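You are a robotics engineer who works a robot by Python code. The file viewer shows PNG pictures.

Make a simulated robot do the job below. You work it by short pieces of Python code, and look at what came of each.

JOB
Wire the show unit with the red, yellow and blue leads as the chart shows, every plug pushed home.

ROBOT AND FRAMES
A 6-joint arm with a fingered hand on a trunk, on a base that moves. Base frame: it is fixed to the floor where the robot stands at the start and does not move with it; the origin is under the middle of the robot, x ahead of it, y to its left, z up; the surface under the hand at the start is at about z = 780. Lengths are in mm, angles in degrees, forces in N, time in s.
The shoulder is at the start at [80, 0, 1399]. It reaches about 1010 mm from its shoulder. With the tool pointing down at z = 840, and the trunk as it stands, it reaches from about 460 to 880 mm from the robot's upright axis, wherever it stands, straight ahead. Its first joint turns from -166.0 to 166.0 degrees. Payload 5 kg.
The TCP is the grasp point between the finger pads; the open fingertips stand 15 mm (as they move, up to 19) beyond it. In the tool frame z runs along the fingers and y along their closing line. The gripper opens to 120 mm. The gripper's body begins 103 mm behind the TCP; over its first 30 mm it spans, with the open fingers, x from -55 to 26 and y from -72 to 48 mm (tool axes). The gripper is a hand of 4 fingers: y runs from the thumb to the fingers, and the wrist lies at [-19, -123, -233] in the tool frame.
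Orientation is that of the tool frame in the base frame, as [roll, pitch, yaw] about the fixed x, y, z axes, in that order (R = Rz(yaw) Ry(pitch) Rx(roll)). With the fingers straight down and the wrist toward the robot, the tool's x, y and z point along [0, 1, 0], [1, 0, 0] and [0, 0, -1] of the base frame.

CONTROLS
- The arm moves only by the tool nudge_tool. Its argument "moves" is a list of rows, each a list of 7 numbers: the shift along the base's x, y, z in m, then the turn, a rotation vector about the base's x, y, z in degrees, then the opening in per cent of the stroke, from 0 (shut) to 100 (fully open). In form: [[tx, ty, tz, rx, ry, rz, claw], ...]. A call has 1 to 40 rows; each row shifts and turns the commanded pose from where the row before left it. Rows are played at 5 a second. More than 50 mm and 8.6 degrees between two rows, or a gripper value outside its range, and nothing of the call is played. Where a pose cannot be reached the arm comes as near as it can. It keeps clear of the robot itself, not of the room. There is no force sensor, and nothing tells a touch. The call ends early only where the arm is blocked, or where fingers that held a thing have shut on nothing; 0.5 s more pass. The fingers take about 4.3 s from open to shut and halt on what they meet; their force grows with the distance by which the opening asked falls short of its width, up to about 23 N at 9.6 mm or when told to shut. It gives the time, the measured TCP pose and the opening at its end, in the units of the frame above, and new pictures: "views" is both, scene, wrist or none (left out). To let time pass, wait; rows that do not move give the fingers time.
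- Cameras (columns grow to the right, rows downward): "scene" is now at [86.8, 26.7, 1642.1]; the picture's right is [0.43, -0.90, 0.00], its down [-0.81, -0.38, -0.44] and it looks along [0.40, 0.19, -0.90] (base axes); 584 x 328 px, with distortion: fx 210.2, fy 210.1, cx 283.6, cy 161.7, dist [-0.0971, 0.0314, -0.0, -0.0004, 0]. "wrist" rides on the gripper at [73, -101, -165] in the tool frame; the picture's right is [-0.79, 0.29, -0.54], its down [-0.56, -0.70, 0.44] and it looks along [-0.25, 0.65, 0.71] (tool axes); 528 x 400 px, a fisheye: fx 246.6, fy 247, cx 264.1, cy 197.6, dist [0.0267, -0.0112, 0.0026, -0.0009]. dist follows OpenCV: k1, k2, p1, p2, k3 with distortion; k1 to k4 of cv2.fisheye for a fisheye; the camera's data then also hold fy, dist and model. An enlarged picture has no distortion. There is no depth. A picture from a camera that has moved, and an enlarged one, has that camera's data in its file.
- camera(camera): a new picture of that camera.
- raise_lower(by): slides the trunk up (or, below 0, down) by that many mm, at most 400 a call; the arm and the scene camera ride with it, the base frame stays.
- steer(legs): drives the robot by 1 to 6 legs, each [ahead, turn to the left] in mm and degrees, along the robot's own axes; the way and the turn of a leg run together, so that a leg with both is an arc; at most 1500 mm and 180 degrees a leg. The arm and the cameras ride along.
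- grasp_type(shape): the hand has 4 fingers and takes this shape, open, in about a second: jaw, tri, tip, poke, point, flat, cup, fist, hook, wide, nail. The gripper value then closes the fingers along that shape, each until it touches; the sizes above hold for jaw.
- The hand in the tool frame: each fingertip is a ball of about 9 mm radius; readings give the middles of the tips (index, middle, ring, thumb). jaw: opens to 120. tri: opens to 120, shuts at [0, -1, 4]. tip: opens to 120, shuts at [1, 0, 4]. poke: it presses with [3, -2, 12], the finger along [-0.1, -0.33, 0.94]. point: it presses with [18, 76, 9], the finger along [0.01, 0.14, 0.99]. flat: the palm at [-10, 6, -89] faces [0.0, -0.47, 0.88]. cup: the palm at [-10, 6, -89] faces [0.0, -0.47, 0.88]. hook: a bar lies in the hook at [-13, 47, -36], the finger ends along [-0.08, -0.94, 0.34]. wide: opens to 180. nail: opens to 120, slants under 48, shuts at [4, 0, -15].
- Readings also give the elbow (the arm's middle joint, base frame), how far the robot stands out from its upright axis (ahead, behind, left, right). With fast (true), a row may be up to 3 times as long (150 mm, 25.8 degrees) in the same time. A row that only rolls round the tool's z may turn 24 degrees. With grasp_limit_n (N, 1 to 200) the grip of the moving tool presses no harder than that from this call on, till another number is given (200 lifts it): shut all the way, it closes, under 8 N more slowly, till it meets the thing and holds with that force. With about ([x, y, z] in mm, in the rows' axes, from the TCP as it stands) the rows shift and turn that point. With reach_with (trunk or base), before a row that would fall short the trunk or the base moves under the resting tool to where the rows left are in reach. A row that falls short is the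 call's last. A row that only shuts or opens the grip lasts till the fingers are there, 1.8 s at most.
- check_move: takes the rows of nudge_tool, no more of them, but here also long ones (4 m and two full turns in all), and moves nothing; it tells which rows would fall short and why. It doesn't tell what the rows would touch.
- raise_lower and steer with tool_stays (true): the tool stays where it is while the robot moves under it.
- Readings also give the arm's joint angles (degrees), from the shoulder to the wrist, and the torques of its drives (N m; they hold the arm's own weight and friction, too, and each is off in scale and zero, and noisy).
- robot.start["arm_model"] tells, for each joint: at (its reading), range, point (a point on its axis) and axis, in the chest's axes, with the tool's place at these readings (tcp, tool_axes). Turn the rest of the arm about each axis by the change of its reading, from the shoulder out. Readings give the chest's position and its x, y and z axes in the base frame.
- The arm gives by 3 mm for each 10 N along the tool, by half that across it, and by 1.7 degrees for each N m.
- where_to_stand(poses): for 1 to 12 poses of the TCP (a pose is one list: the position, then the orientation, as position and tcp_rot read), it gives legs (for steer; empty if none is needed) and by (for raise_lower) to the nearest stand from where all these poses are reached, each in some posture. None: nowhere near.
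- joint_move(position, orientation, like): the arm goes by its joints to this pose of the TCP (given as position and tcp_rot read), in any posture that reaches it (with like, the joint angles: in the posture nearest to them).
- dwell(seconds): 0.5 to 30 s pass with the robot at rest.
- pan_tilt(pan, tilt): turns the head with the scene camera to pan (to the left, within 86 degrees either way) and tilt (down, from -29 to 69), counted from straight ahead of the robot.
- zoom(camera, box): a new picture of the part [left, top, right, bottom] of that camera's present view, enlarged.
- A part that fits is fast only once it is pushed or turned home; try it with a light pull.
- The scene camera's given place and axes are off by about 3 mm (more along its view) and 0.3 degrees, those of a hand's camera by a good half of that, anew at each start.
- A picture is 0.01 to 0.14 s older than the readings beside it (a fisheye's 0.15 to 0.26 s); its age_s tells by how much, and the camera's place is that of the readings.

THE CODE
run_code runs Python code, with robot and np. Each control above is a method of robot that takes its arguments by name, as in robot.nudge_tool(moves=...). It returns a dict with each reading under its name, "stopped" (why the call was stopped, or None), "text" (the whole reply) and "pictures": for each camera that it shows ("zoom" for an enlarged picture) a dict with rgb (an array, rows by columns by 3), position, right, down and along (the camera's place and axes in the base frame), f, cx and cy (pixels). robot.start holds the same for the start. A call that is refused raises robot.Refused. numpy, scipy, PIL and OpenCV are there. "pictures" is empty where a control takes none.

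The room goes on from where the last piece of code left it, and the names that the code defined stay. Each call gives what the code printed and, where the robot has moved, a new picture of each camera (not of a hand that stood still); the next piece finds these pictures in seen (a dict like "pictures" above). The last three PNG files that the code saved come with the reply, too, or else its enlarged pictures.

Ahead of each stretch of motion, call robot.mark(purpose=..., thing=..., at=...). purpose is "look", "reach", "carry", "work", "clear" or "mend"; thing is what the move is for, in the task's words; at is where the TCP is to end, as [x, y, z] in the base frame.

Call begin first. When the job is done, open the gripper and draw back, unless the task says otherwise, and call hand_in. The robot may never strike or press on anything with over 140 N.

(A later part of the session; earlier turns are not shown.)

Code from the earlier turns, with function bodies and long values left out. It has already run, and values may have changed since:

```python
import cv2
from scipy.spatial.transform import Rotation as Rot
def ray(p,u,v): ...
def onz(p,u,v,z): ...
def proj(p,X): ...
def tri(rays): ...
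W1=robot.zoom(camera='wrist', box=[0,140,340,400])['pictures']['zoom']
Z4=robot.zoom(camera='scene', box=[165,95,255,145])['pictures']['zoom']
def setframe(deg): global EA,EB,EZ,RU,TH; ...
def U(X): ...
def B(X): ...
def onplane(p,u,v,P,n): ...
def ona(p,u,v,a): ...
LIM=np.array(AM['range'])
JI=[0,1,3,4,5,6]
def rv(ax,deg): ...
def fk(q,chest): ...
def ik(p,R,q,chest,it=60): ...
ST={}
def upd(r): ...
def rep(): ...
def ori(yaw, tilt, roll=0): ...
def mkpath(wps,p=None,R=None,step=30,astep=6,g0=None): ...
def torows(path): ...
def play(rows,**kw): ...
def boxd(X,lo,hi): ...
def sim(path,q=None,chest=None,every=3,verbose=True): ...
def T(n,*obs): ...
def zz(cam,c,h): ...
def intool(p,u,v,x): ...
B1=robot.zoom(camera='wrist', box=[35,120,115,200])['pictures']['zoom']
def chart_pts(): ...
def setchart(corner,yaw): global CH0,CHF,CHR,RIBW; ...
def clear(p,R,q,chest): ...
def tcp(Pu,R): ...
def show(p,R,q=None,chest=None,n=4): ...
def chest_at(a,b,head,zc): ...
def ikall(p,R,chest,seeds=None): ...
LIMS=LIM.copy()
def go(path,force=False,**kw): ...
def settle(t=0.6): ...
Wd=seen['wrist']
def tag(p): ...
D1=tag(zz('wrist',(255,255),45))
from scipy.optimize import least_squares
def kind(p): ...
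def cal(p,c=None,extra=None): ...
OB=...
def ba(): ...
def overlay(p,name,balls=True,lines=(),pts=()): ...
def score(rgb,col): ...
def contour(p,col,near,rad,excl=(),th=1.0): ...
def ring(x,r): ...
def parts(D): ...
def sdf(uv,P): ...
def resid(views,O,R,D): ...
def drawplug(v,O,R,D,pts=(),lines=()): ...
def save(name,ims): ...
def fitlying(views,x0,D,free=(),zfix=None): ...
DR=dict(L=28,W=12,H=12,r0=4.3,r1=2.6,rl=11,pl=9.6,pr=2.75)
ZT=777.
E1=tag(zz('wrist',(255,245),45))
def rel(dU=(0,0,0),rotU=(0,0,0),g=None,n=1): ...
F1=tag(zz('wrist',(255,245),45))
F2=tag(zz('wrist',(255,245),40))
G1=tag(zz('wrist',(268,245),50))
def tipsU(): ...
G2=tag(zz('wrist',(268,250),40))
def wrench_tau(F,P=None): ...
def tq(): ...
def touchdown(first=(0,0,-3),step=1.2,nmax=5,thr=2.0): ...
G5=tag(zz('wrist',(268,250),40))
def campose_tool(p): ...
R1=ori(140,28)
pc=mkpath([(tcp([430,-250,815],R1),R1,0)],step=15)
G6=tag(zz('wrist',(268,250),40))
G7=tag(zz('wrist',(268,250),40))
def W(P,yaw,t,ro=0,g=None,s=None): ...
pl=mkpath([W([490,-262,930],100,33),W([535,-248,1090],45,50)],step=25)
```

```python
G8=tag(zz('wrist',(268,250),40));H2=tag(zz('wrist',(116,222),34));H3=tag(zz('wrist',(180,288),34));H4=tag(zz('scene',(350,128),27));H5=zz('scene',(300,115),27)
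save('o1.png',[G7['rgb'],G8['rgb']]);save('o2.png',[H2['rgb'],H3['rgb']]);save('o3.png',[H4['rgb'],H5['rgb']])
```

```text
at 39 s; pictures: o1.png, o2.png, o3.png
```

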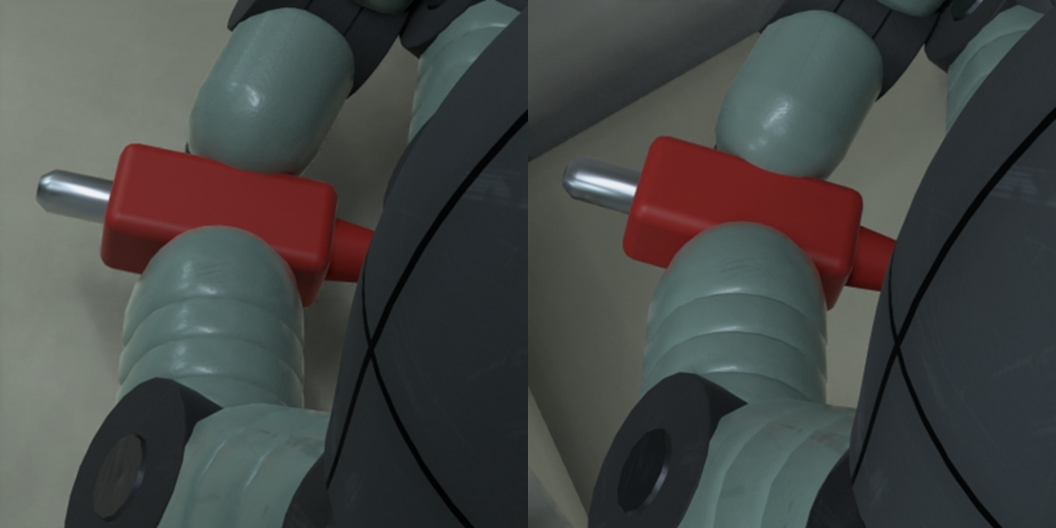

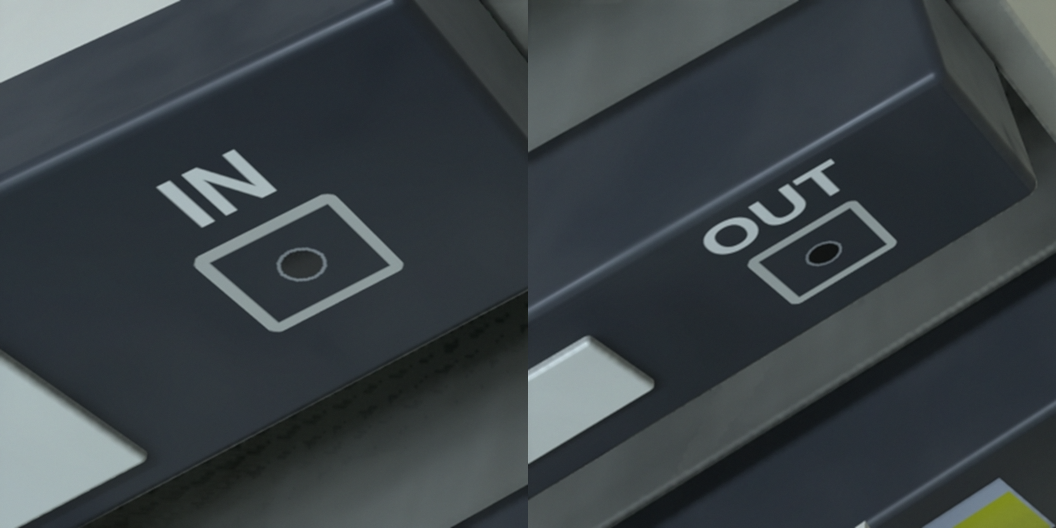

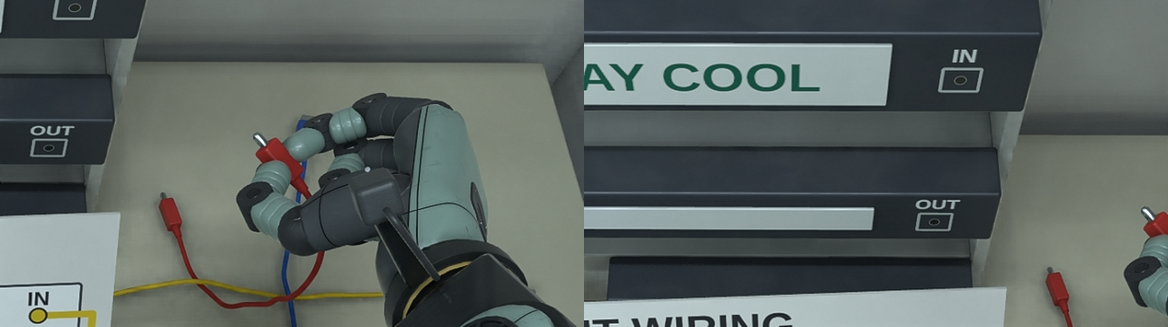

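```python
OB['hdrIN']+=[(H2,302,264),(H5,376.5,80)];OB['barOUT']+=[(H3,295.5,253),(H5,350.5,222)]
pl=mkpath([W([570,-235,1190],15,62),W([622,-220,1272],0,68)],step=20)
sim(pl)
go(pl)
H6=tag(zz('scene',(345,115),50))
```

```text
0 [ 549.5 -239.2 1094.1] [ 19.1   0.3 124.3  36.  -74.   30.9] err 0.0 dq 6 [('chart', (81, 'h15')), ('hdr', (120, 'h20'))]
3 [ 568.8 -234.8 1145.4] [ 10.   -1.6 132.3  17.7 -67.3  54.1] err 0.0 dq 8 [('hdr', (99, 'h16')), ('chart', (111, 'h15'))]
6 [ 592.3 -229.5 1196.3] [ -1.6   1.3 136.1  -5.1 -68.6  76.7] err 0.0 dq 6 [('hdr', (89, 'h16')), ('sideR', (113, 'h16'))]
9 [ 624.4 -222.4 1246.3] [-11.3   8.7 134.9 -22.5 -74.5  89.3] err 0.0 dq 6 [('hdr', (105, 'h15')), ('sideR', (113, 'h16'))]
10 [ 635.1 -220.  1262.9] [-14.2  11.6 133.7 -27.9 -76.6  92.5] err 0.0 dq 5 [('hdr', (117, 'h15')), ('sideR', (120, 'h16'))]
t 41.3 stop None | U [ 634.2 -218.6 1262.6] open 6.4 q [-14.4  11.8   0.  134.  -28.1 -77.3  92.5] 
 tips [[5.1, 10.9, -14.4], [-10.4, -3.6, -67.9], [-33.3, -5.1, -76.7], [3.9, -16.3, -18.2]] 
 torq [0.07, 15.59, 0.07, 8.26, -0.57, 2.01, -0.07] chest [   0.6    0.2 1465.6] [-1.2, -2.4, 0.2]
at 42 s; pictures: scene, wrist, 107_zoom.png
```

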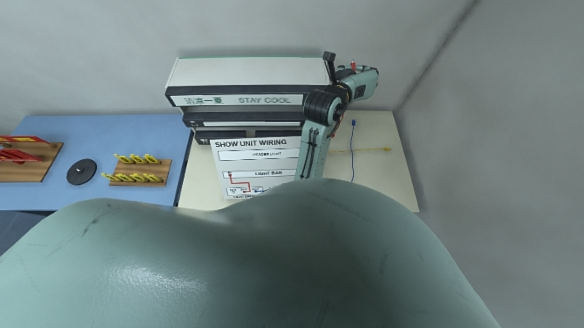

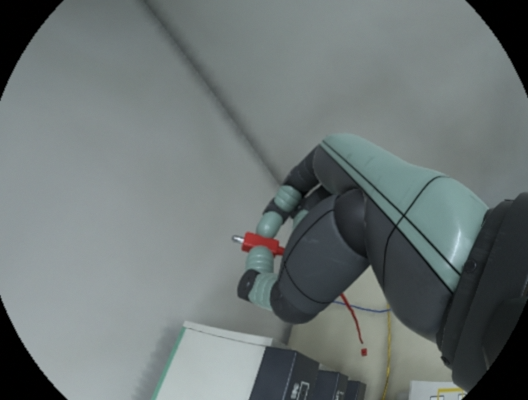

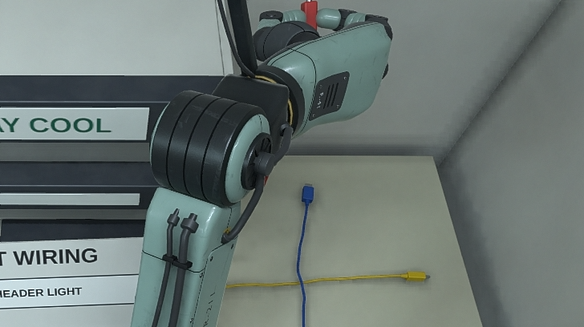

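```python
We=tag(robot.camera(camera='wrist')['pictures']['wrist'])
H7=tag(zz('wrist',(362,335),50))
for zq in (783,820,850,880): print(zq,U(onz(cal(We),364,352,zq)))
PTS=ba()
for n in ('hdrIN','barOUT','12V','redtip','chartTR'): print(n,PTS[n])
```

```text
783 [ 661.5 -241.7  783. ]
820 [ 652.2 -234.2  820. ]
850 [ 644.6 -228.1  850. ]
880 [ 637.1 -222.   880. ]
w [1.09, -0.93, -1.41, 0.08, 0.16, -0.11] s [-1.16, 0.95, 0.62, -0.07, -0.11, -0.16] rms 0.2828336599970689 max 0.925971095906884
hdrIN [ 643.  -119.9 1108.1]
barOUT [ 643.6 -120.4  959.3]
12V [640.5 394.  810.1]
redtip [ 370.6 -201.6  785.6]
chartTR [ 526.9 -150.8 1046.5]
at 46 s; pictures: 110_zoom.png
```

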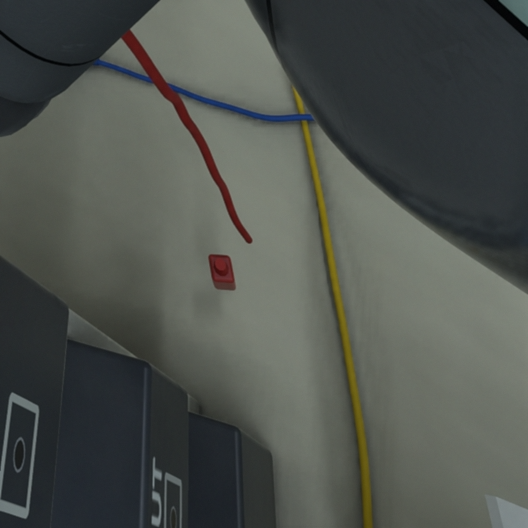

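```python
ims=[]
for i in range(6):
    r=robot.zoom(camera='wrist',box=[332,315,392,375]);p=r['pictures']['zoom'];ims.append(cv2.resize(p['rgb'],(264,264)))
    m=(score(p['rgb'],'r')>1).astype(np.uint8);dt=cv2.distanceTransform(m,cv2.DIST_L2,5);v,u=np.unravel_index(dt.argmax(),dt.shape)
    print(r.get('clock'),u,v,dt.max(),U(onz(cal(p),u,v,850)),'ncomp',cv2.connectedComponents(m)[0]-1)
save('o1.png',ims)
```

```text
None 323 336 19.590698 [ 621.9 -218.8  850. ] ncomp 2
None 251 259 18.0 [ 643.9 -236.8  850. ] ncomp 2
None 327 224 18.575197 [ 618.4 -252.   850. ] ncomp 2
None 502 259 20.575197 [ 566.6 -251.1  850. ] ncomp 2
None 260 0 11.393799 [ 637.6 -326.4  850. ] ncomp 1
None 197 0 10.790699 [ 661.9 -324.1  850. ] ncomp 1
at 51 s; pictures: o1.png
```

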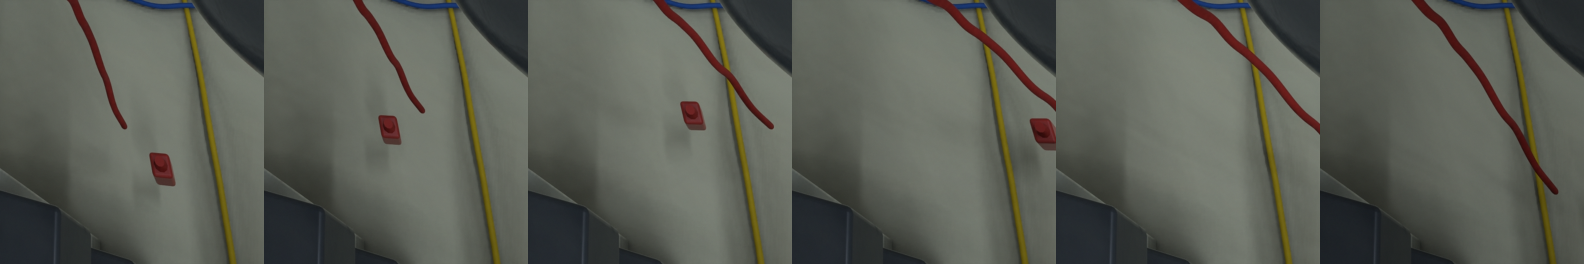

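```python
def trapez(n,ramp=6):
    v=np.convolve(np.ones(n-ramp+1),np.ones(ramp));return np.cumsum(v)/v.sum()
def smooth_to(w,n,ramp=6,p=None,R=None):
    p=ST['p'] if p is None else p;R=ST['R'] if R is None else R
    w_=Rot.from_matrix(w[1]@R.T).as_rotvec();g=ST['g'] if w[2] is None else w[2]
    return [(p+(w[0]-p)*s,Rot.from_rotvec(w_*s).as_matrix()@R,g) for s in trapez(n,ramp)]
pt=smooth_to(W([618,350,1272],0,68),32)
q=sim(pt,every=5)
go(pt)
H8=tag(zz('wrist',(268,250),40))
```

```text
0 [ 634.2 -215.1 1262.6] [-15.   11.5 134.  -28.7 -77.3  93. ] err 0.0 dq 1 [('hdr', (116, 'h16')), ('sideR', (119, 'h16'))]
5 [ 633.8 -144.9 1262.6] [-26.8  10.9 134.9 -39.4 -81.2  98.5] err 0.0 dq 4 [('hdr', (104, 'h22')), ('sideR', (117, 'h20'))]
10 [ 633.2  -39.6 1262.7] [-43.9  13.  131.7 -54.3 -87.5 105.9] err 0.0 dq 3 [('hdr', (103, 'h22')), ('sideR', (144, 'h22'))]
15 [ 632.6   65.7 1262.8] [-58.2  17.9 123.7 -65.7 -93.4 112.8] err 0.0 dq 3 [('hdr', (103, 'h22')), ('chart', (193, 'el'))]
20 [ 632.1  171.  1262.8] [-69.1  24.9 111.5 -73.2 -98.2 120.2] err 0.0 dq 3 [('hdr', (103, 'h22')), ('chart', (192, 'el'))]
25 [ 631.5  276.3 1262.9] [ -77.    33.8   95.1  -77.1 -101.9  129. ] err 0.0 dq 4 [('hdr', (104, 'h22')), ('sideL', (163, 'h15'))]
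30 [ 631.1  346.5 1262.9] [ -81.1   41.    81.3  -77.8 -103.7  136.4] err 0.0 dq 2 [('hdr', (104, 'h22')), ('sideL', (130, 'h15'))]
31 [ 631.1  350.  1262.9] [ -81.3   41.3   80.5  -77.8 -103.7  136.8] err 0.0 dq 1 [('hdr', (104, 'h22')), ('sideL', (129, 'h15'))]
t 61.4 stop None | U [ 632.7  350.4 1263.2] open 6.8 q [ -81.2   41.5    0.    80.5  -77.8 -103.7  136.8] 
 tips [[5.1, 10.9, -14.4], [-10.4, -3.6, -67.9], [-32.6, -5.9, -75.6], [3.4, -16.1, -16.7]] 
 torq [-0.09, 25.04, 0.11, 8.8, -1.78, 1.14, -0.05] chest [   0.4    0.4 1465.6] [-1.2, -2.4, 0.2]
at 62 s; pictures: scene, wrist, 119_zoom.png
```

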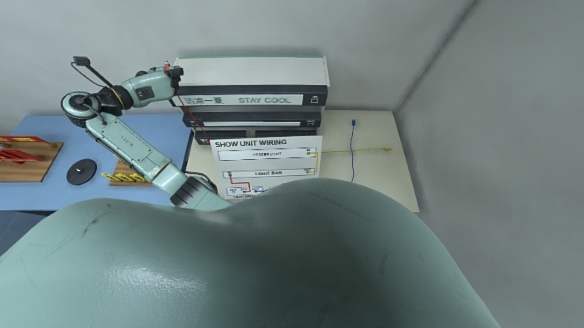

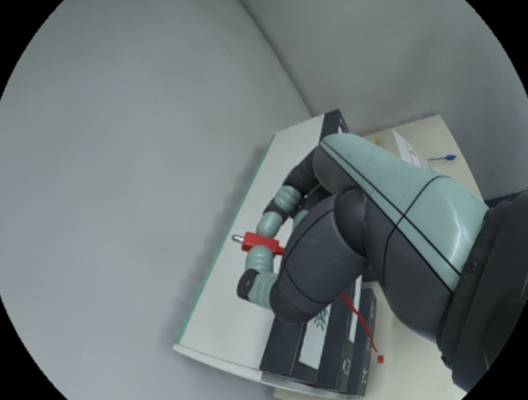

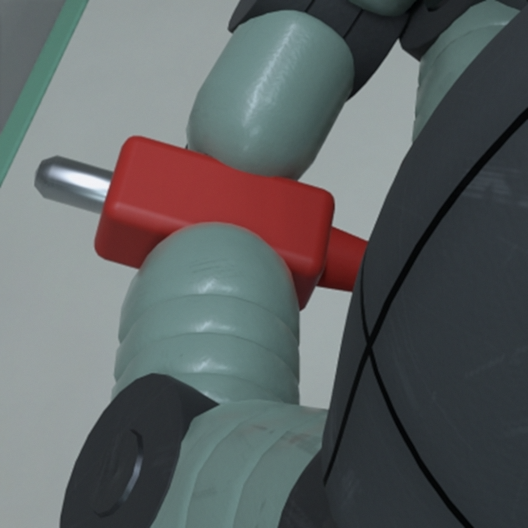

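```python
I1=zz('scene',(200,135),27);I2=zz('wrist',(380,358),34)
def blob(p,col):
    m=(score(p['rgb'],col)>1).astype(np.uint8);dt=cv2.distanceTransform(np.pad(m,1),cv2.DIST_L2,5)[1:-1,1:-1];v,u=np.unravel_index(cv2.GaussianBlur(dt,(0,0),3).argmax(),dt.shape);return u,v
print(blob(I1,'r'),blob(I2,'r'))
X,e=tri([ray(cal(I1),*blob(I1,'r')),ray(cal(I2),*blob(I2,'r'))]);print(U(X),e)
cp=[campose_tool(p) for p in (D1,E1,F1,F2,G1,G2,G5,G6,G7)]
CT=np.mean([c[0] for c in cp],0);CR=Rot.from_matrix([c[1].T for c in cp]).mean().as_matrix()
print(CT,np.std([c[0] for c in cp],0))
def toolcam(p):
    q=dict(p);q['position']=CT.copy();q['right'],q['down'],q['along']=CR.T;return q
def plugR(tilt,yaw,roll): return rv([0,1,0],-tilt)@rv([1,0,0],180)@rv([0,0,1],yaw)@rv([1,0,0],roll)
def fitheld(p,cont,pin,D,x0=None,extra=(),prior=None):
    v=(toolcam(p),cont,pin)
    x=np.array([16,-3,-2,28,0,0.]) if x0 is None else np.array(x0,float)
    def f(x):
        r=resid([v]+list(extra),x[:3],plugR(*x[3:]),D)
        return np.r_[r,prior(x)] if prior else r
    for fs in(10,1.0):
        s=least_squares(f,x,loss='cauchy' if fs<2 else 'soft_l1',f_scale=fs,diff_step=None);x=s.x
    print('held: front',x[:3],'tilt,yaw,roll',x[3:],'med %.2f'%np.median(np.abs(s.fun)))
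    return x,v
THUMB=[(135,275),(148,245),(170,227),(200,218),(235,218),(268,232),(292,262),(303,315),(135,330)]
c=contour(H8,'r',(225,225),150,[THUMB,[(185,135),(310,165),(305,195),(183,160)],[(360,230),(380,230),(380,300),(350,300)]])
x,v=fitheld(H8,c,[(85,163.5),(60,157),(34,176),(55,201),(85,209)],DR)
save('o1.png',[drawplug(v,x[:3],plugR(*x[3:]),DR),I1['rgb'],I2['rgb']])
```

```text
(np.int64(242), np.int64(38)) (np.int64(225), np.int64(148))
[ 579.9  363.  1082.1] [22.980912779876864, 22.98091277987672]
[  72.6 -101.5 -166. ] [0.4 0.6 0.9]
held: front [16.9 -3.  -5.5] tilt,yaw,roll [20.   7.1 10.5] med 0.56
at 66 s; pictures: o1.png
```

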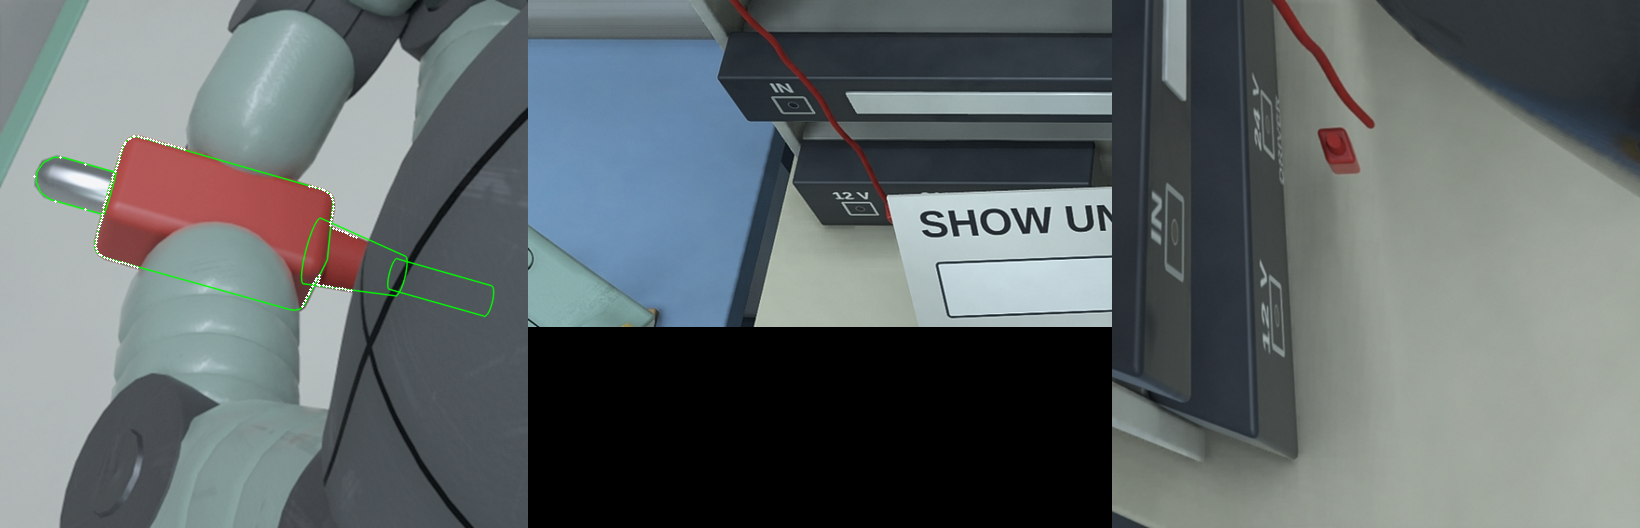

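```python
X,e=tri([ray(cal(I1),362,214),ray(cal(I2),224,142)]);print(U(X),e)
OB['barIN']=[(Z4,159,134),(I1,265.5,105),(I2,63,231)];OB['12V']+=[(I1,332.5,208.5),(I2,165,315)];OB['24V']=[(B1,193,244),(I2,155,123)]
PTS=ba()
for n in ('hdrIN','barOUT','barIN','12V','24V'): print(n,PTS[n])
print([U(onz(cal(I1),*uv,ZT)) for uv in [(228,326),(267,180)]])
xh=x.copy()
def plugpose(x,frontU,yaw=0,pitch=0,roll=0):
    Rw=RU@rv([0,0,1],yaw)@rv([0,1,0],-pitch)@rv([1,0,0],roll)
    R=Rw@plugR(x[3],x[4],0).T
    return B(frontU)-R@x[:3],R
pre=plugpose(xh,PTS['barIN']-[32,0,0])
pl=mkpath([W([575,345,1228],0,64),W([485,343,1152],0,56),W([450,365,1112],0,50),W([460,405,1072],0,44),W([525,415,1020],-3,33),(*pre,None)],step=14)
q=sim(pl,every=3)
show(*plugpose(xh,PTS['barIN']),q=q)
```

```text
[593.2 333.4 884.4] [3.7653093824082386, 3.7653093824080828]
w [1.5, -0.74, -1.42, 0.11, 0.13, -0.05] s [-1.88, -0.53, 5.57, -0.07, -0.0, -0.06] rms 0.3089734169286427 max 1.113253223155191
hdrIN [ 642.7 -120.3 1108.3]
barOUT [ 643.6 -120.8  959.5]
barIN [639.6 388.  961.5]
12V [639.8 388.  813.6]
24V [640.2 312.9 814.3]
[array([544.4, 472.5, 777. ]), array([692. , 468.9, 777. ])]
0 [ 623.7  349.3 1254.2] [ -81.8   40.4   81.3  -77.4 -104.6  136.8] err 0.0 dq 1 [('hdr', (102, 'h22')), ('sideL', (127, 'h15'))]
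3 [ 596.5  346.1 1227.1] [ -83.6   37.2   84.2  -76.8 -107.3  136.4] err 0.0 dq 1 [('hdr', (95, 'h20')), ('sideL', (129, 'h15'))]
6 [ 567.1  344.6 1200.8] [ -85.7   34.3   86.5  -76.  -110.3  136.3] err 0.0 dq 1 [('hdr', (97, 'h20')), ('chart', (135, 'h22'))]
9 [ 536.6  343.9 1174.9] [ -88.    31.7   88.3  -75.  -113.5  136.7] err 0.0 dq 1 [('hdr', (113, 'h20')), ('chart', (114, 'h22'))]
11 [ 516.2  343.4 1157.7] [ -89.5   30.1   89.3  -74.2 -115.   137.2] err 3.3 dq 1 [('chart', (104, 'h22')), ('hdr', (129, 'h20'))]
12 [ 506.1  343.2 1149.1] [ -90.3   29.3   89.7  -73.7 -115.   137.6] err 9.3 dq 1 [('chart', (102, 'h22')), ('hdr', (138, 'h20'))]
13 [ 495.9  343.  1140.4] [ -91.1   28.5   90.1  -73.2 -115.   138. ] err 15.3 dq 1 [('chart', (101, 'h22')), ('hdr', (148, 'h20'))]
14 [ 488.6  347.4 1132.2] [ -91.8   28.6   89.2  -72.2 -115.   138.6] err 21.0 dq 1 [('chart', (101, 'h22')), ('hdr', (155, 'h20'))]
15 [ 481.4  351.8 1124. ] [ -92.5   28.7   88.4  -71.2 -115.   139.4] err 26.4 dq 1 [('chart', (102, 'h20')), ('hdr', (162, 'h20'))]
16 [ 474.1  356.2 1115.8] [ -93.1   28.8   87.4  -70.1 -115.   140.2] err 31.7 dq 1 [('chart', (100, 'h19')), ('hdr', (169, 'h20'))]
17 [ 466.9  360.6 1107.6] [ -93.8   28.9   86.5  -68.9 -115.   141. ] err 36.7 dq 1 [('chart', (99, 'h19')), ('hdr', (176, 'h20'))]
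18 [ 459.6  365.  1099.4] [ -94.4   29.1   85.5  -67.7 -115.   141.9] err 41.5 dq 1 [('chart', (100, 'h19')), ('rib', (180, 'h22'))]
19 [ 461.3  373.  1091.2] [ -94.2   30.2   82.9  -65.9 -115.   143.2] err 40.6 dq 3 [('chart', (99, 'h19')), ('hdr', (181, 'h20'))]
20 [ 463.1  381.  1083. ] [ -94.1   31.4   80.2  -64.1 -115.   144.6] err 39.2 dq 3 [('chart', (98, 'h19')), ('hdr', (179, 'h20'))]
21 [ 464.8  389.  1074.8] [ -93.9   32.5   77.3  -62.2 -115.   146. ] err 37.2 dq 3 [('chart', (99, 'h19')), ('hdr', (177, 'h20'))]
22 [ 466.5  397.  1066.6] [ -93.7   33.8   74.3  -60.4 -115.   147.4] err 34.6 dq 3 [('chart', (102, 'h19')), ('hdr', (175, 'h20'))]
23 [ 468.2  405.  1058.4] [ -93.5   35.1   71.2  -58.5 -115.   148.9] err 31.3 dq 3 [('chart', (105, 'h19')), ('hdr', (173, 'h20'))]
24 [ 478.6  406.6 1049.5] [ -92.2   36.5   68.2  -56.2 -115.   149.7] err 26.3 dq 3 [('chart', (99, 'h18')), ('hdr', (163, 'h20'))]
25 [ 489.   408.2 1040.6] [ -90.8   38.    64.8  -54.  -115.   150.5] err 20.5 dq 3 [('chart', (93, 'h18')), ('hdr', (153, 'h20'))]
26 [ 499.4  409.9 1031.8] [ -89.5   39.6   61.2  -51.8 -115.   151.4] err 13.8 dq 4 [('chart', (89, 'h18')), ('hdr', (144, 'h16'))]
27 [ 509.7  411.5 1022.9] [ -88.2   41.5   57.   -49.5 -115.   152.3] err 6.1 dq 4 [('chart', (87, 'h18')), ('hdr', (135, 'h16'))]
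30 [539.5 410.7 997.3] [ -84.4   47.5   43.6  -43.4 -111.3  154.9] err 0.0 dq 3 [('chart', (86, 'h18')), ('bar', (101, 'h16'))]
33 [566.4 398.8 974. ] [ -80.4   54.4   27.8  -37.8 -104.8  157.2] err 0.0 dq 7 [('bar', (69, 'h16')), ('hdr', (78, 'h0'))]
35 [584.4 390.8 958.4] [-77.7  66.2   2.  -33.7 -93.1 162.9] err 11.4 dq 10 [('hdr', (48, 'h0')), ('bar', (49, 'h15'))]
36 [593.3 386.8 950.6] [-76.4  65.9   2.  -32.3 -93.4 161.3] err 20.3 dq 2 [('hdr', (35, 'h0')), ('bar', (39, 'h15'))]
[-74.5  66.5   2.  -32.4 -92.6 159.6] err 38.5 [('bar', (7, 'h15')), ('hdr', (28, 'h0')), ('sideL', (35, 'h0')), ('chart', (86, 'h12'))]
at 66 s; pictures: none, as the robot has not moved
```

```python
xn=np.array([15,-3,-3.5,29,4,0.])
POS={'barIN':[plugpose(xh,[640-d,388,961]) for d in (0,32)],
'24V':[plugpose(xn,[640-d,313,814]) for d in (0,32)],
'Dd':[plugpose(xn,[641-d,233,814]) for d in (0,32)],
'Dp':[plugpose(xn,[642-d,85,814]) for d in (0,32)],
'red2':[W([500,345,789+d],0,31)[:2] for d in (0,40)],
'bluefar':[W([796,-392,789+d],0,31)[:2] for d in (0,40)]}
LIM[5]=[-150,150]
def scan(stands,POS,zs=range(1200,1541,20)):
  for (a,b,h) in stands:
    print((a,b,h))
    for n,ps in POS.items():
        ok=[]
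        for zc in zs:
            ss=[ikall(p,R,chest_at(a,b,h,zc),[(-40,-80,130)]) for p,R in ps]
            if all(ss) and all(s[0][3]>28 and s[0][5]>-113 and abs(s[0][6])<168 for s in ss): ok.append((zc,ss[0][0][JI]))
        print('  ',n,(ok[0][0],ok[-1][0],ok[len(ok)//2][1]) if ok else None)
scan([(0,0,-24.8),(0,0,25),(0,150,0),(0,300,0)],POS)
LIM[:]=LIMS
```

```text
(0, 0, -24.8)
   barIN None
   24V (1280, 1360, array([ -72.4,   43.2,   44.7,  -43.8, -101.8,  147.6]))
   Dd (1280, 1440, array([-67.1,  32.1,  58.1, -44.9, -99.7, 142.1]))
   Dp (1240, 1540, array([-54.4,  17.8,  74.3, -45.7, -92. , 131.8]))
   red2 (1340, 1420, array([ -84.3,   33. ,   47.2,  -42.2, -100.8,  159.7]))
   bluefar (1200, 1340, array([ -3.1,  41.1,  49.5, -30.5, -53.3,  89.1]))
(0, 0, 25)
   barIN (1440, 1460, array([ -21. ,   52.1,   31.1,  -36.5, -103.1,  147.8]))
   24V (1280, 1440, array([-18.2,  33.7,  55.3, -44.6, -99.6, 143.6]))
   Dd (1280, 1500, array([-12. ,  25.1,  63. , -45.3, -94.6, 139.8]))
   Dp (1200, 1540, array([  2.5,  13.2,  84.1, -45.4, -90.7, 123. ]))
   red2 (1360, 1480, array([-30.7,  23.5,  56.2, -43.3, -98. , 157.3]))
   bluefar (1200, 1280, array([ 52.1,  46.9,  45. , -26.3, -52. ,  82.3]))
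(0, 150, 0)
   barIN (1480, 1540, array([ -38.6,   33. ,   57.2,  -39.4, -104.1,  137.4]))
   24V (1260, 1520, array([-34.4,  20.3,  70.5, -45.6, -94.6, 136. ]))
   Dd (1220, 1540, array([-26.4,  14. ,  83. , -45.7, -93.2, 125.9]))
   Dp (1200, 1540, array([ -8.6,   7.7,  91.5, -42.7, -82.4, 111.8]))
   red2 (1340, 1540, array([-47.8,   8.2,  74.9, -45.4, -94.9, 149.2]))
   bluefar None
(0, 300, 0)
   barIN (1460, 1540, array([ -25.5,   19.7,   82.3,  -42.5, -104.3,  119.3]))
   24V (1200, 1540, array([-18.4,  10. ,  88.5, -44.8, -88.7, 119.4]))
   Dd (1200, 1540, array([ -8.3,   7.5,  91.8, -42.6, -82.3, 111.6]))
   Dp (1200, 1540, array([ 11.2,   8.2,  90.9, -35.7, -69.9,  96.3]))
   red2 (1240, 1540, array([-30.2,  -6.4,  98.3, -46.7, -88.3, 130.8]))
   bluefar None
at 66 s; pictures: none, as the robot has not moved
```

```python
for zb in (200,280,360):
    print(zb,[onz(cal(Wd),*uv,zb)[:2] for uv in [(103,278),(98,300),(108,327),(133,346),(163,231),(177,231)]])
    print('   ',[onz(cal(W1),*uv,zb)[:2] for uv in [(352,345),(350,400),(300,527),(32,465),(5,510)]])
save('o1.png',[cv2.resize(np.clip(255*(Wd['rgb'][150:400,0:260]/255.)**0.6,0,255).astype(np.uint8),None,fx=2.5,fy=2.5,interpolation=cv2.INTER_CUBIC)])
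LIM[5]=[-150,150]
lay={'lay':[w[:2] for w in (W([575,345,1228],0,64),W([485,343,1152],10,62),W([450,365,1112],15,58),W([460,405,1072],15,50),W([525,415,1020],5,35))],'barIN':POS['barIN'],'bluefar':POS['bluefar']}
scan([(0,0,25),(0,0,45),(0,0,60)],lay,range(1200,1541,20))
LIM[:]=LIMS
```

```text
200 [array([-249.5, -134.8]), array([-182.8, -213.7]), array([ -56.9, -254.3]), array([  73.6, -232.9]), array([-209.7,  207.7]), array([-152.9,  245.7])]
    [array([ 178.1, -207.9]), array([  83. , -262.2]), array([ -90.8, -246.5]), array([-42.5, 291. ]), array([-81.8, 278. ])]
280 [array([-173.2, -134.1]), array([-112.9, -205.3]), array([   0.7, -241.9]), array([ 118.4, -222.6]), array([-137.2,  175. ]), array([-85.9, 209.3])]
    [array([ 196.8, -175.5]), array([ 109.5, -225.3]), array([ -50.1, -210.9]), array([ -5.7, 282.3]), array([-41.8, 270.3])]
360 [array([ -96.8, -133.4]), array([ -43. , -196.9]), array([  58.2, -229.5]), array([ 163.3, -212.3]), array([-64.7, 142.4]), array([-19. , 172.9])]
    [array([ 215.4, -143.1]), array([ 135.9, -188.5]), array([  -9.3, -175.3]), array([ 31.1, 273.6]), array([ -1.7, 262.7])]
(0, 0, 25)
   lay (1460, 1540, array([ -30.6,   26.8,   95.4,  -75.1, -105.3,  134.5]))
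   barIN (1440, 1460, array([ -21. ,   52.1,   31.1,  -36.5, -103.1,  147.8]))
   bluefar (1200, 1280, array([ 52.1,  46.9,  45. , -26.3, -52. ,  82.3]))
(0, 0, 45)
   lay (1460, 1540, array([  -7.7,   25.6,   97.4,  -73.9, -103.2,  133. ]))
   barIN (1440, 1460, array([   1.4,   50.3,   34.7,  -37.5, -103.2,  144.7]))
   bluefar (1200, 1240, array([ 73.2,  53.5,  35.2, -26.7, -48.6,  82.9]))
(0, 0, 60)
   lay (1440, 1540, array([   9.6,   25.7,   97.3,  -72.8, -101.3,  132.4]))
   barIN (1440, 1460, array([  18.1,   51.6,   32.1,  -37.8, -101.1,  144.2]))
   bluefar None
at 66 s; pictures: o1.png
```

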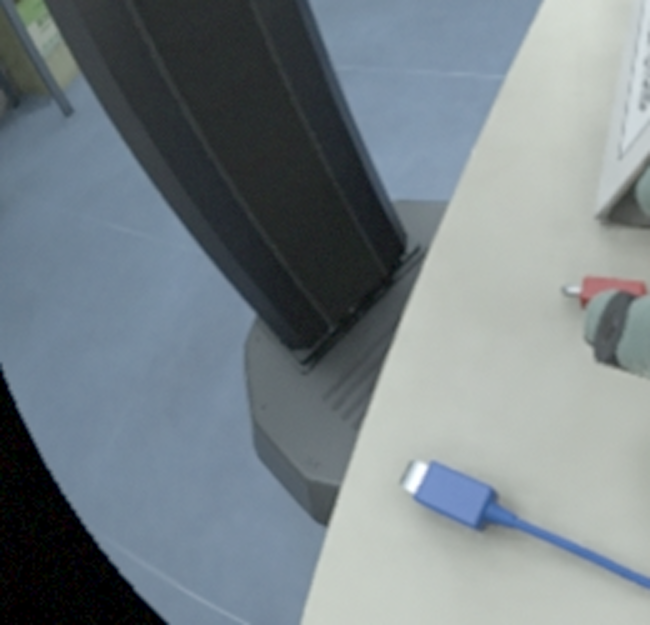

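```python
robot.mark(purpose='carry',thing='red lead',at=list(plugpose(xh,PTS['barIN'])[0]))
upd(robot.steer(legs=[[0,58]],tool_stays=True));rep()
upd(robot.pan_tilt(pan=-12,tilt=56));rep()
pl=mkpath([W([575,345,1228],0,64),W([485,346,1152],10,62)],step=13)
q=sim(pl,every=3)
go(pl)
J1=zz('scene',(250,170),60)
```

```text
t 75.2 stop None | U [ 630.3  352.6 1262.4] open 6.7 q [ -18.1   34.     0.    95.   -76.6 -101.4  128.6] 
 tips [[5.1, 10.9, -14.4], [-10.4, -3.6, -67.9], [-32.6, -5.9, -75.6], [3.4, -16.3, -16.1]] 
 torq [-0.2, 22.46, 0.1, 8.24, -1.66, 1.36, 0.03] chest [   0.3    0.2 1465.7] [2.1, -2.3, 58.5]
t 76.8 stop None | U [ 630.4  352.4 1262.4] open 6.7 q [ -18.1   34.     0.    95.   -76.6 -101.4  128.6] 
 tips [[5.1, 10.9, -14.4], [-10.4, -3.6, -67.9], [-32.6, -5.9, -75.6], [3.4, -16.3, -16.1]] 
 torq [-0.39, 22.85, -0.1, 8.26, -1.72, 1.29, 0.01] chest [   0.4    0.1 1465.7] [2.1, -2.3, 58.5]
0 [ 621.8  350.9 1253.5] [ -18.7   32.7   95.9  -76.4 -102.2  128.7] err 0.0 dq 1 [('hdr', (103, 'h22')), ('sideL', (127, 'h15'))]
3 [ 596.   346.5 1226.9] [ -20.4   29.5   98.4  -76.1 -104.8  128.7] err 0.0 dq 1 [('hdr', (95, 'h20')), ('sideL', (129, 'h15'))]
6 [ 569.3  345.6 1202.8] [ -22.5   25.2  102.   -75.4 -105.6  128.9] err 0.0 dq 2 [('hdr', (95, 'h20')), ('chart', (136, 'h22'))]
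9 [ 542.1  346.5 1179.8] [ -25.    20.6  105.7  -74.6 -105.3  129.4] err 0.0 dq 2 [('hdr', (108, 'h20')), ('chart', (114, 'h22'))]
12 [ 515.   347.5 1156.9] [ -27.6   16.1  108.7  -73.7 -105.   130.6] err 0.0 dq 1 [('chart', (97, 'h22')), ('hdr', (128, 'h20'))]
14 [ 496.9  348.1 1141.6] [ -29.5   13.2  110.4  -73.1 -104.8  131.6] err 0.0 dq 1 [('chart', (91, 'h22')), ('hdr', (144, 'h20'))]
t 80.7 stop None | U [ 497.6  347.8 1143.3] open 6.7 q [ -29.5   13.3    0.   110.7  -73.2 -105.   131.5] 
 tips [[5.1, 10.9, -14.4], [-10.4, -3.6, -67.9], [-32.6, -5.9, -75.6], [3.4, -16.3, -16.1]] 
 torq [-0.62, 15.55, -0.01, 8.72, -1.84, 0.99, 0.05] chest [   0.2   -0.2 1465.7] [2.1, -2.3, 58.5]
at 81 s; pictures: scene, wrist, 127_zoom.png
```

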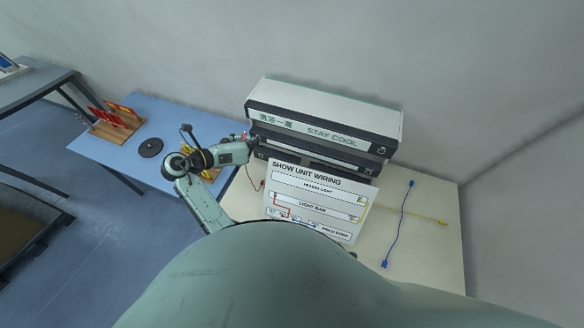

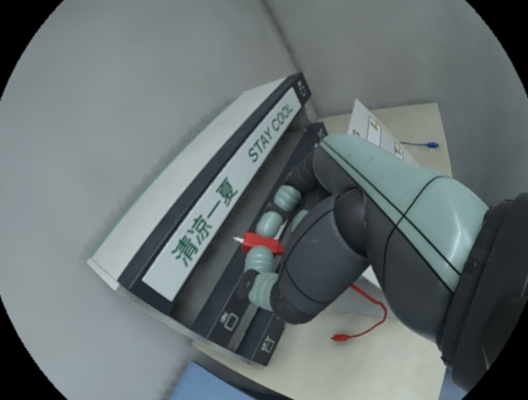

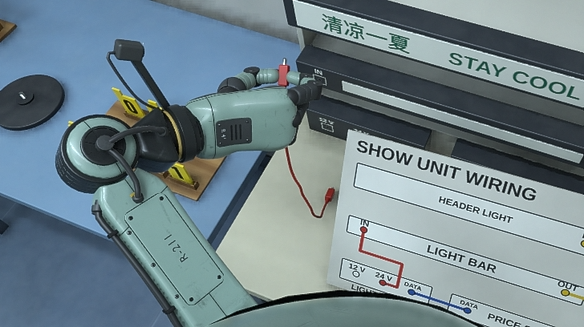

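```python
Wf=seen['wrist']
J2=tag(zz('wrist',(268,250),40));J3=tag(zz('scene',(250,150),27));J4=tag(zz('wrist',(248,330),36));J5=tag(zz('wrist',(350,330),40))
print(U(onz(cal(Wf),340,337,783)),U(onz(cal(Wf),384,315,780)))
save('o1.png',[J2['rgb'],J4['rgb'],J5['rgb']]);save('o2.png',[cv2.resize(J3['rgb'],None,fx=2,fy=2,interpolation=cv2.INTER_CUBIC)])
```

```text
[514.1 321.5 783. ] [439.2 257.2 780. ]
at 81 s; pictures: o1.png, o2.png
```

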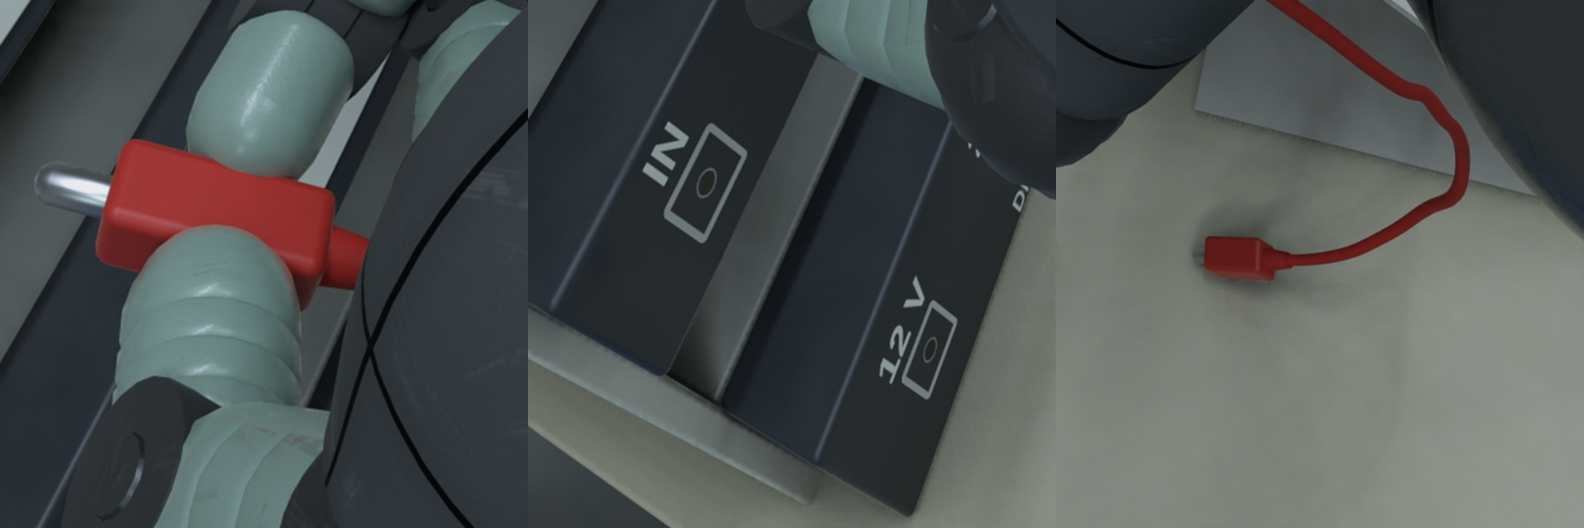

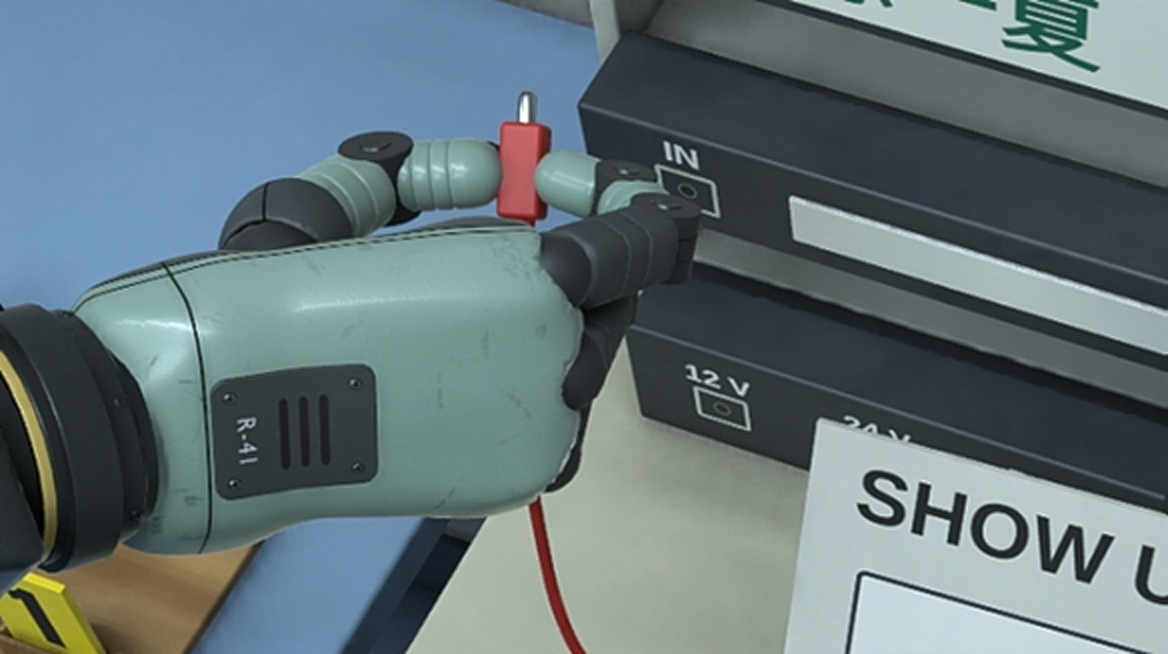

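```python
def sq(p,c,rad=70,th=None,show=False):
    # centre of the printed square frame round a socket, from the crossing of its diagonals
    g=p['rgb'].astype(np.float32).mean(2);K=4
    x0,y0=max(0,int(c[0]-rad)),max(0,int(c[1]-rad));sub=g[y0:int(c[1]+rad),x0:int(c[0]+rad)]
    sub=cv2.resize(sub,None,fx=K,fy=K,interpolation=cv2.INTER_CUBIC)
    t=th or (np.median(sub)+np.percentile(sub,98.5))/2
    cs,h=cv2.findContours((sub>t).astype(np.uint8),cv2.RETR_CCOMP,cv2.CHAIN_APPROX_NONE)
    cc=((c[0]-x0)*K,(c[1]-y0)*K)
    cand=[k for k,hh in zip(cs,h[0]) if hh[3]>=0 and cv2.pointPolygonTest(k,cc,False)>0]
    k=max(cand,key=cv2.contourArea);P=k[:,0].astype(float)
    for e in np.linspace(0.01,0.1,30):
        ap=cv2.approxPolyDP(k,e*cv2.arcLength(k,True),True)[:,0].astype(float)
        if len(ap)==4:break
    L=[]
    for i in range(4):
        a,b=ap[i],ap[(i+1)%4];d=(b-a)/np.linalg.norm(b-a);s=(P-a)@d/np.linalg.norm(b-a);n=np.abs((P-a)@[-d[1],d[0]])
        Q=P[(s>.15)&(s<.85)&(n<max(8,0.08*np.linalg.norm(b-a)))];m=Q.mean(0);nn=np.linalg.svd(Q-m,full_matrices=False)[2][1];L.append(np.r_[nn,-nn@m])
    C=np.array([np.cross(L[i-1],L[i]) for i in range(4)]);C=(C[:,:2]/C[:,2:]+.5)/K-.5+[x0,y0]
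    Hh=np.c_[C,np.ones(4)];m=np.cross(np.cross(Hh[0],Hh[2]),np.cross(Hh[1],Hh[3]))
    return m[:2]/m[2],C
for n,p,c,rad in [('barIN',J4,(179,183),75),('12V',J4,(402,350),60),('barIN',J3,(343,95),24),('12V',J3,(360.5,204),22),('hdrIN',H2,(302,264),115),('barOUT',H3,(295,253),85)]:
    m,C=sq(p,c,rad);a=PTS[n][0];Cu=np.array([ona(cal(p),*uv,a) for uv in C]);print(n,m,np.round(np.linalg.norm(Cu-np.roll(Cu,1,0),axis=1),2).tolist())
    OB[n]=[o for o in OB[n] if o[0] is not p]+[(p,*m)]
OB['heldtip']=[(J2,36,180),(J3,263.3,46)]
PTS=ba()
for n in ('hdrIN','barOUT','barIN','12V','24V','heldtip'): print(n,PTS[n])
for n in ('barIN','12V'): print(n,'here',U(tri([ray(cal(p),u,v) for p,u,v in OB[n][-2:]])[0]))
def intoolframe(p):
    P,R=p['tcp'];q=dict(p);q['position']=(p['position']-P)@R
    for k in('right','down','along'): q[k]=p[k]@R
    return q
def wtool(p):
    # tool pose as the wrist picture's own place gives it
    M=np.stack([p['right'],p['down'],p['along']],1);R=Rot.from_matrix(M@CR.T).as_matrix();return p['position']-R@CT,R
c=contour(J2,'r',(225,228),150,[THUMB,[(185,135),(310,165),(305,195),(183,160)],[(360,230),(380,230),(380,300),(350,300)]])
pin=[(85,168),(60,162),(34,180),(55,205),(85,213)]
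x,v=fitheld(J2,c,pin,DR,xh)
J3['tcp']=wtool(J2)
c3=contour(J3,'r',(262,85),30,[[(240,69),(255,69),(255,103),(240,103)],[(262,74),(285,74),(285,104),(262,104)],[(240,107),(285,109),(285,120),(240,120)]])
v3=(intoolframe(J3),c3,[(258.5,55),(268.3,55),(263.3,45.3)])
x,v=fitheld(J2,c,pin,DR,x,[v3,v3])
save('o1.png',[drawplug(v,x[:3],plugR(*x[3:]),DR),cv2.resize(drawplug(v3,x[:3],plugR(*x[3:]),DR)[20:152,200:332],None,fx=4,fy=4,interpolation=cv2.INTER_CUBIC)])
```

```text
barIN [178.5 182.3] [21.97, 18.14, 21.98, 18.08]
12V [401.8 349. ] [22.0, 18.27, 22.13, 18.25]
Traceback (most recent call last):
  File "code46", line 23, in <module>
    m,C=sq(p,c,rad);a=PTS[n][0];Cu=np.array([ona(cal(p),*uv,a) for uv in C]);print(n,m,np.round(np.linalg.norm(Cu-np.roll(Cu,1,0),axis=1),2).tolist())
        ~~^^^^^^^^^
  File "code46", line 11, in sq
    k=max(cand,key=cv2.contourArea);P=k[:,0].astype(float)
ValueError: max() iterable argument is empty
at 81 s; pictures: none, as the robot has not moved
```

```python
OB['barIN']+=[(J3,343.1,94.8)]
for n,p,c,rad in [('12V',J3,(360.5,204),22),('hdrIN',H2,(302,264),115),('barOUT',H3,(295,253),85)]:
    try: m,C=sq(p,c,rad)
    except Exception as e: print(n,e);OB[n]+=[(p,*c)];continue
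    a=PTS[n][0];Cu=np.array([ona(cal(p),*uv,a) for uv in C]);print(n,m,np.round(Cu-np.roll(Cu,1,0),2)[:,1:].tolist())
    OB[n]=[o for o in OB[n] if o[0] is not p]+[(p,*m)]
OB['heldtip']=[(J2,36,180),(J3,263.3,46)]
PTS=ba()
for n in ('hdrIN','barOUT','barIN','12V','24V','heldtip'): print(n,PTS[n])
for n in ('barIN','12V'): print(n,'here',U(tri([ray(cal(p),u,v) for p,u,v in OB[n][-2:]])[0]))
def intoolframe(p):
    P,R=p['tcp'];q=dict(p);q['position']=(p['position']-P)@R
    for k in('right','down','along'): q[k]=p[k]@R
    return q
def wtool(p):
    M=np.stack([p['right'],p['down'],p['along']],1);R=Rot.from_matrix(M@CR.T).as_matrix();return p['position']-R@CT,R
c=contour(J2,'r',(225,228),150,[THUMB,[(185,135),(310,165),(305,195),(183,160)],[(360,230),(380,230),(380,300),(350,300)]])
pin=[(85,168),(60,162),(34,180),(55,205),(85,213)]
x,v=fitheld(J2,c,pin,DR,xh)
J3['tcp']=wtool(J2)
c3=contour(J3,'r',(262,85),30,[[(240,69),(255,69),(255,103),(240,103)],[(262,74),(285,74),(285,104),(262,104)],[(240,107),(285,109),(285,120),(240,120)]])
v3=(intoolframe(J3),c3,[(258.5,55),(268.3,55),(263.3,45.3)])
x,v=fitheld(J2,c,pin,DR,x,[v3,v3])
save('o1.png',[drawplug(v,x[:3],plugR(*x[3:]),DR),cv2.resize(drawplug(v3,x[:3],plugR(*x[3:]),DR)[20:152,200:332],None,fx=4,fy=4,interpolation=cv2.INTER_CUBIC)])
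```

```text
12V [360.8 204. ] [[-0.17, 18.2], [-22.13, 0.23], [-0.03, -18.04], [22.33, -0.4]]
hdrIN [302.4 263.8] [[-0.07, -17.93], [21.97, -0.14], [0.07, 17.95], [-21.97, 0.12]]
barOUT [295.8 252.6] [[-0.07, -18.07], [22.09, -0.19], [0.08, 18.09], [-22.1, 0.17]]
w [1.38, -0.71, -1.47, 0.09, 0.12, -0.05] s [-1.84, -1.11, 5.13, -0.14, -0.0, -0.07] rms 0.3068418114461391 max 1.025527418838442
hdrIN [ 642.7 -120.2 1108.2]
barOUT [ 643.5 -120.7  959.4]
barIN [639.5 388.6 960.7]
12V [639.6 388.5 813. ]
24V [640.  313.4 813.8]
heldtip [ 506.1  353.8 1167.9]
barIN here [638.5 389.  961.9]
12V here [638.7 388.6 814.2]
held: front [16.9 -4.2 -6.5] tilt,yaw,roll [21.3  7.7 10.4] med 0.66
held: front [17.5 -5.2 -8.1] tilt,yaw,roll [24.3  5.6 12. ] med 0.47
at 81 s; pictures: o1.png
```

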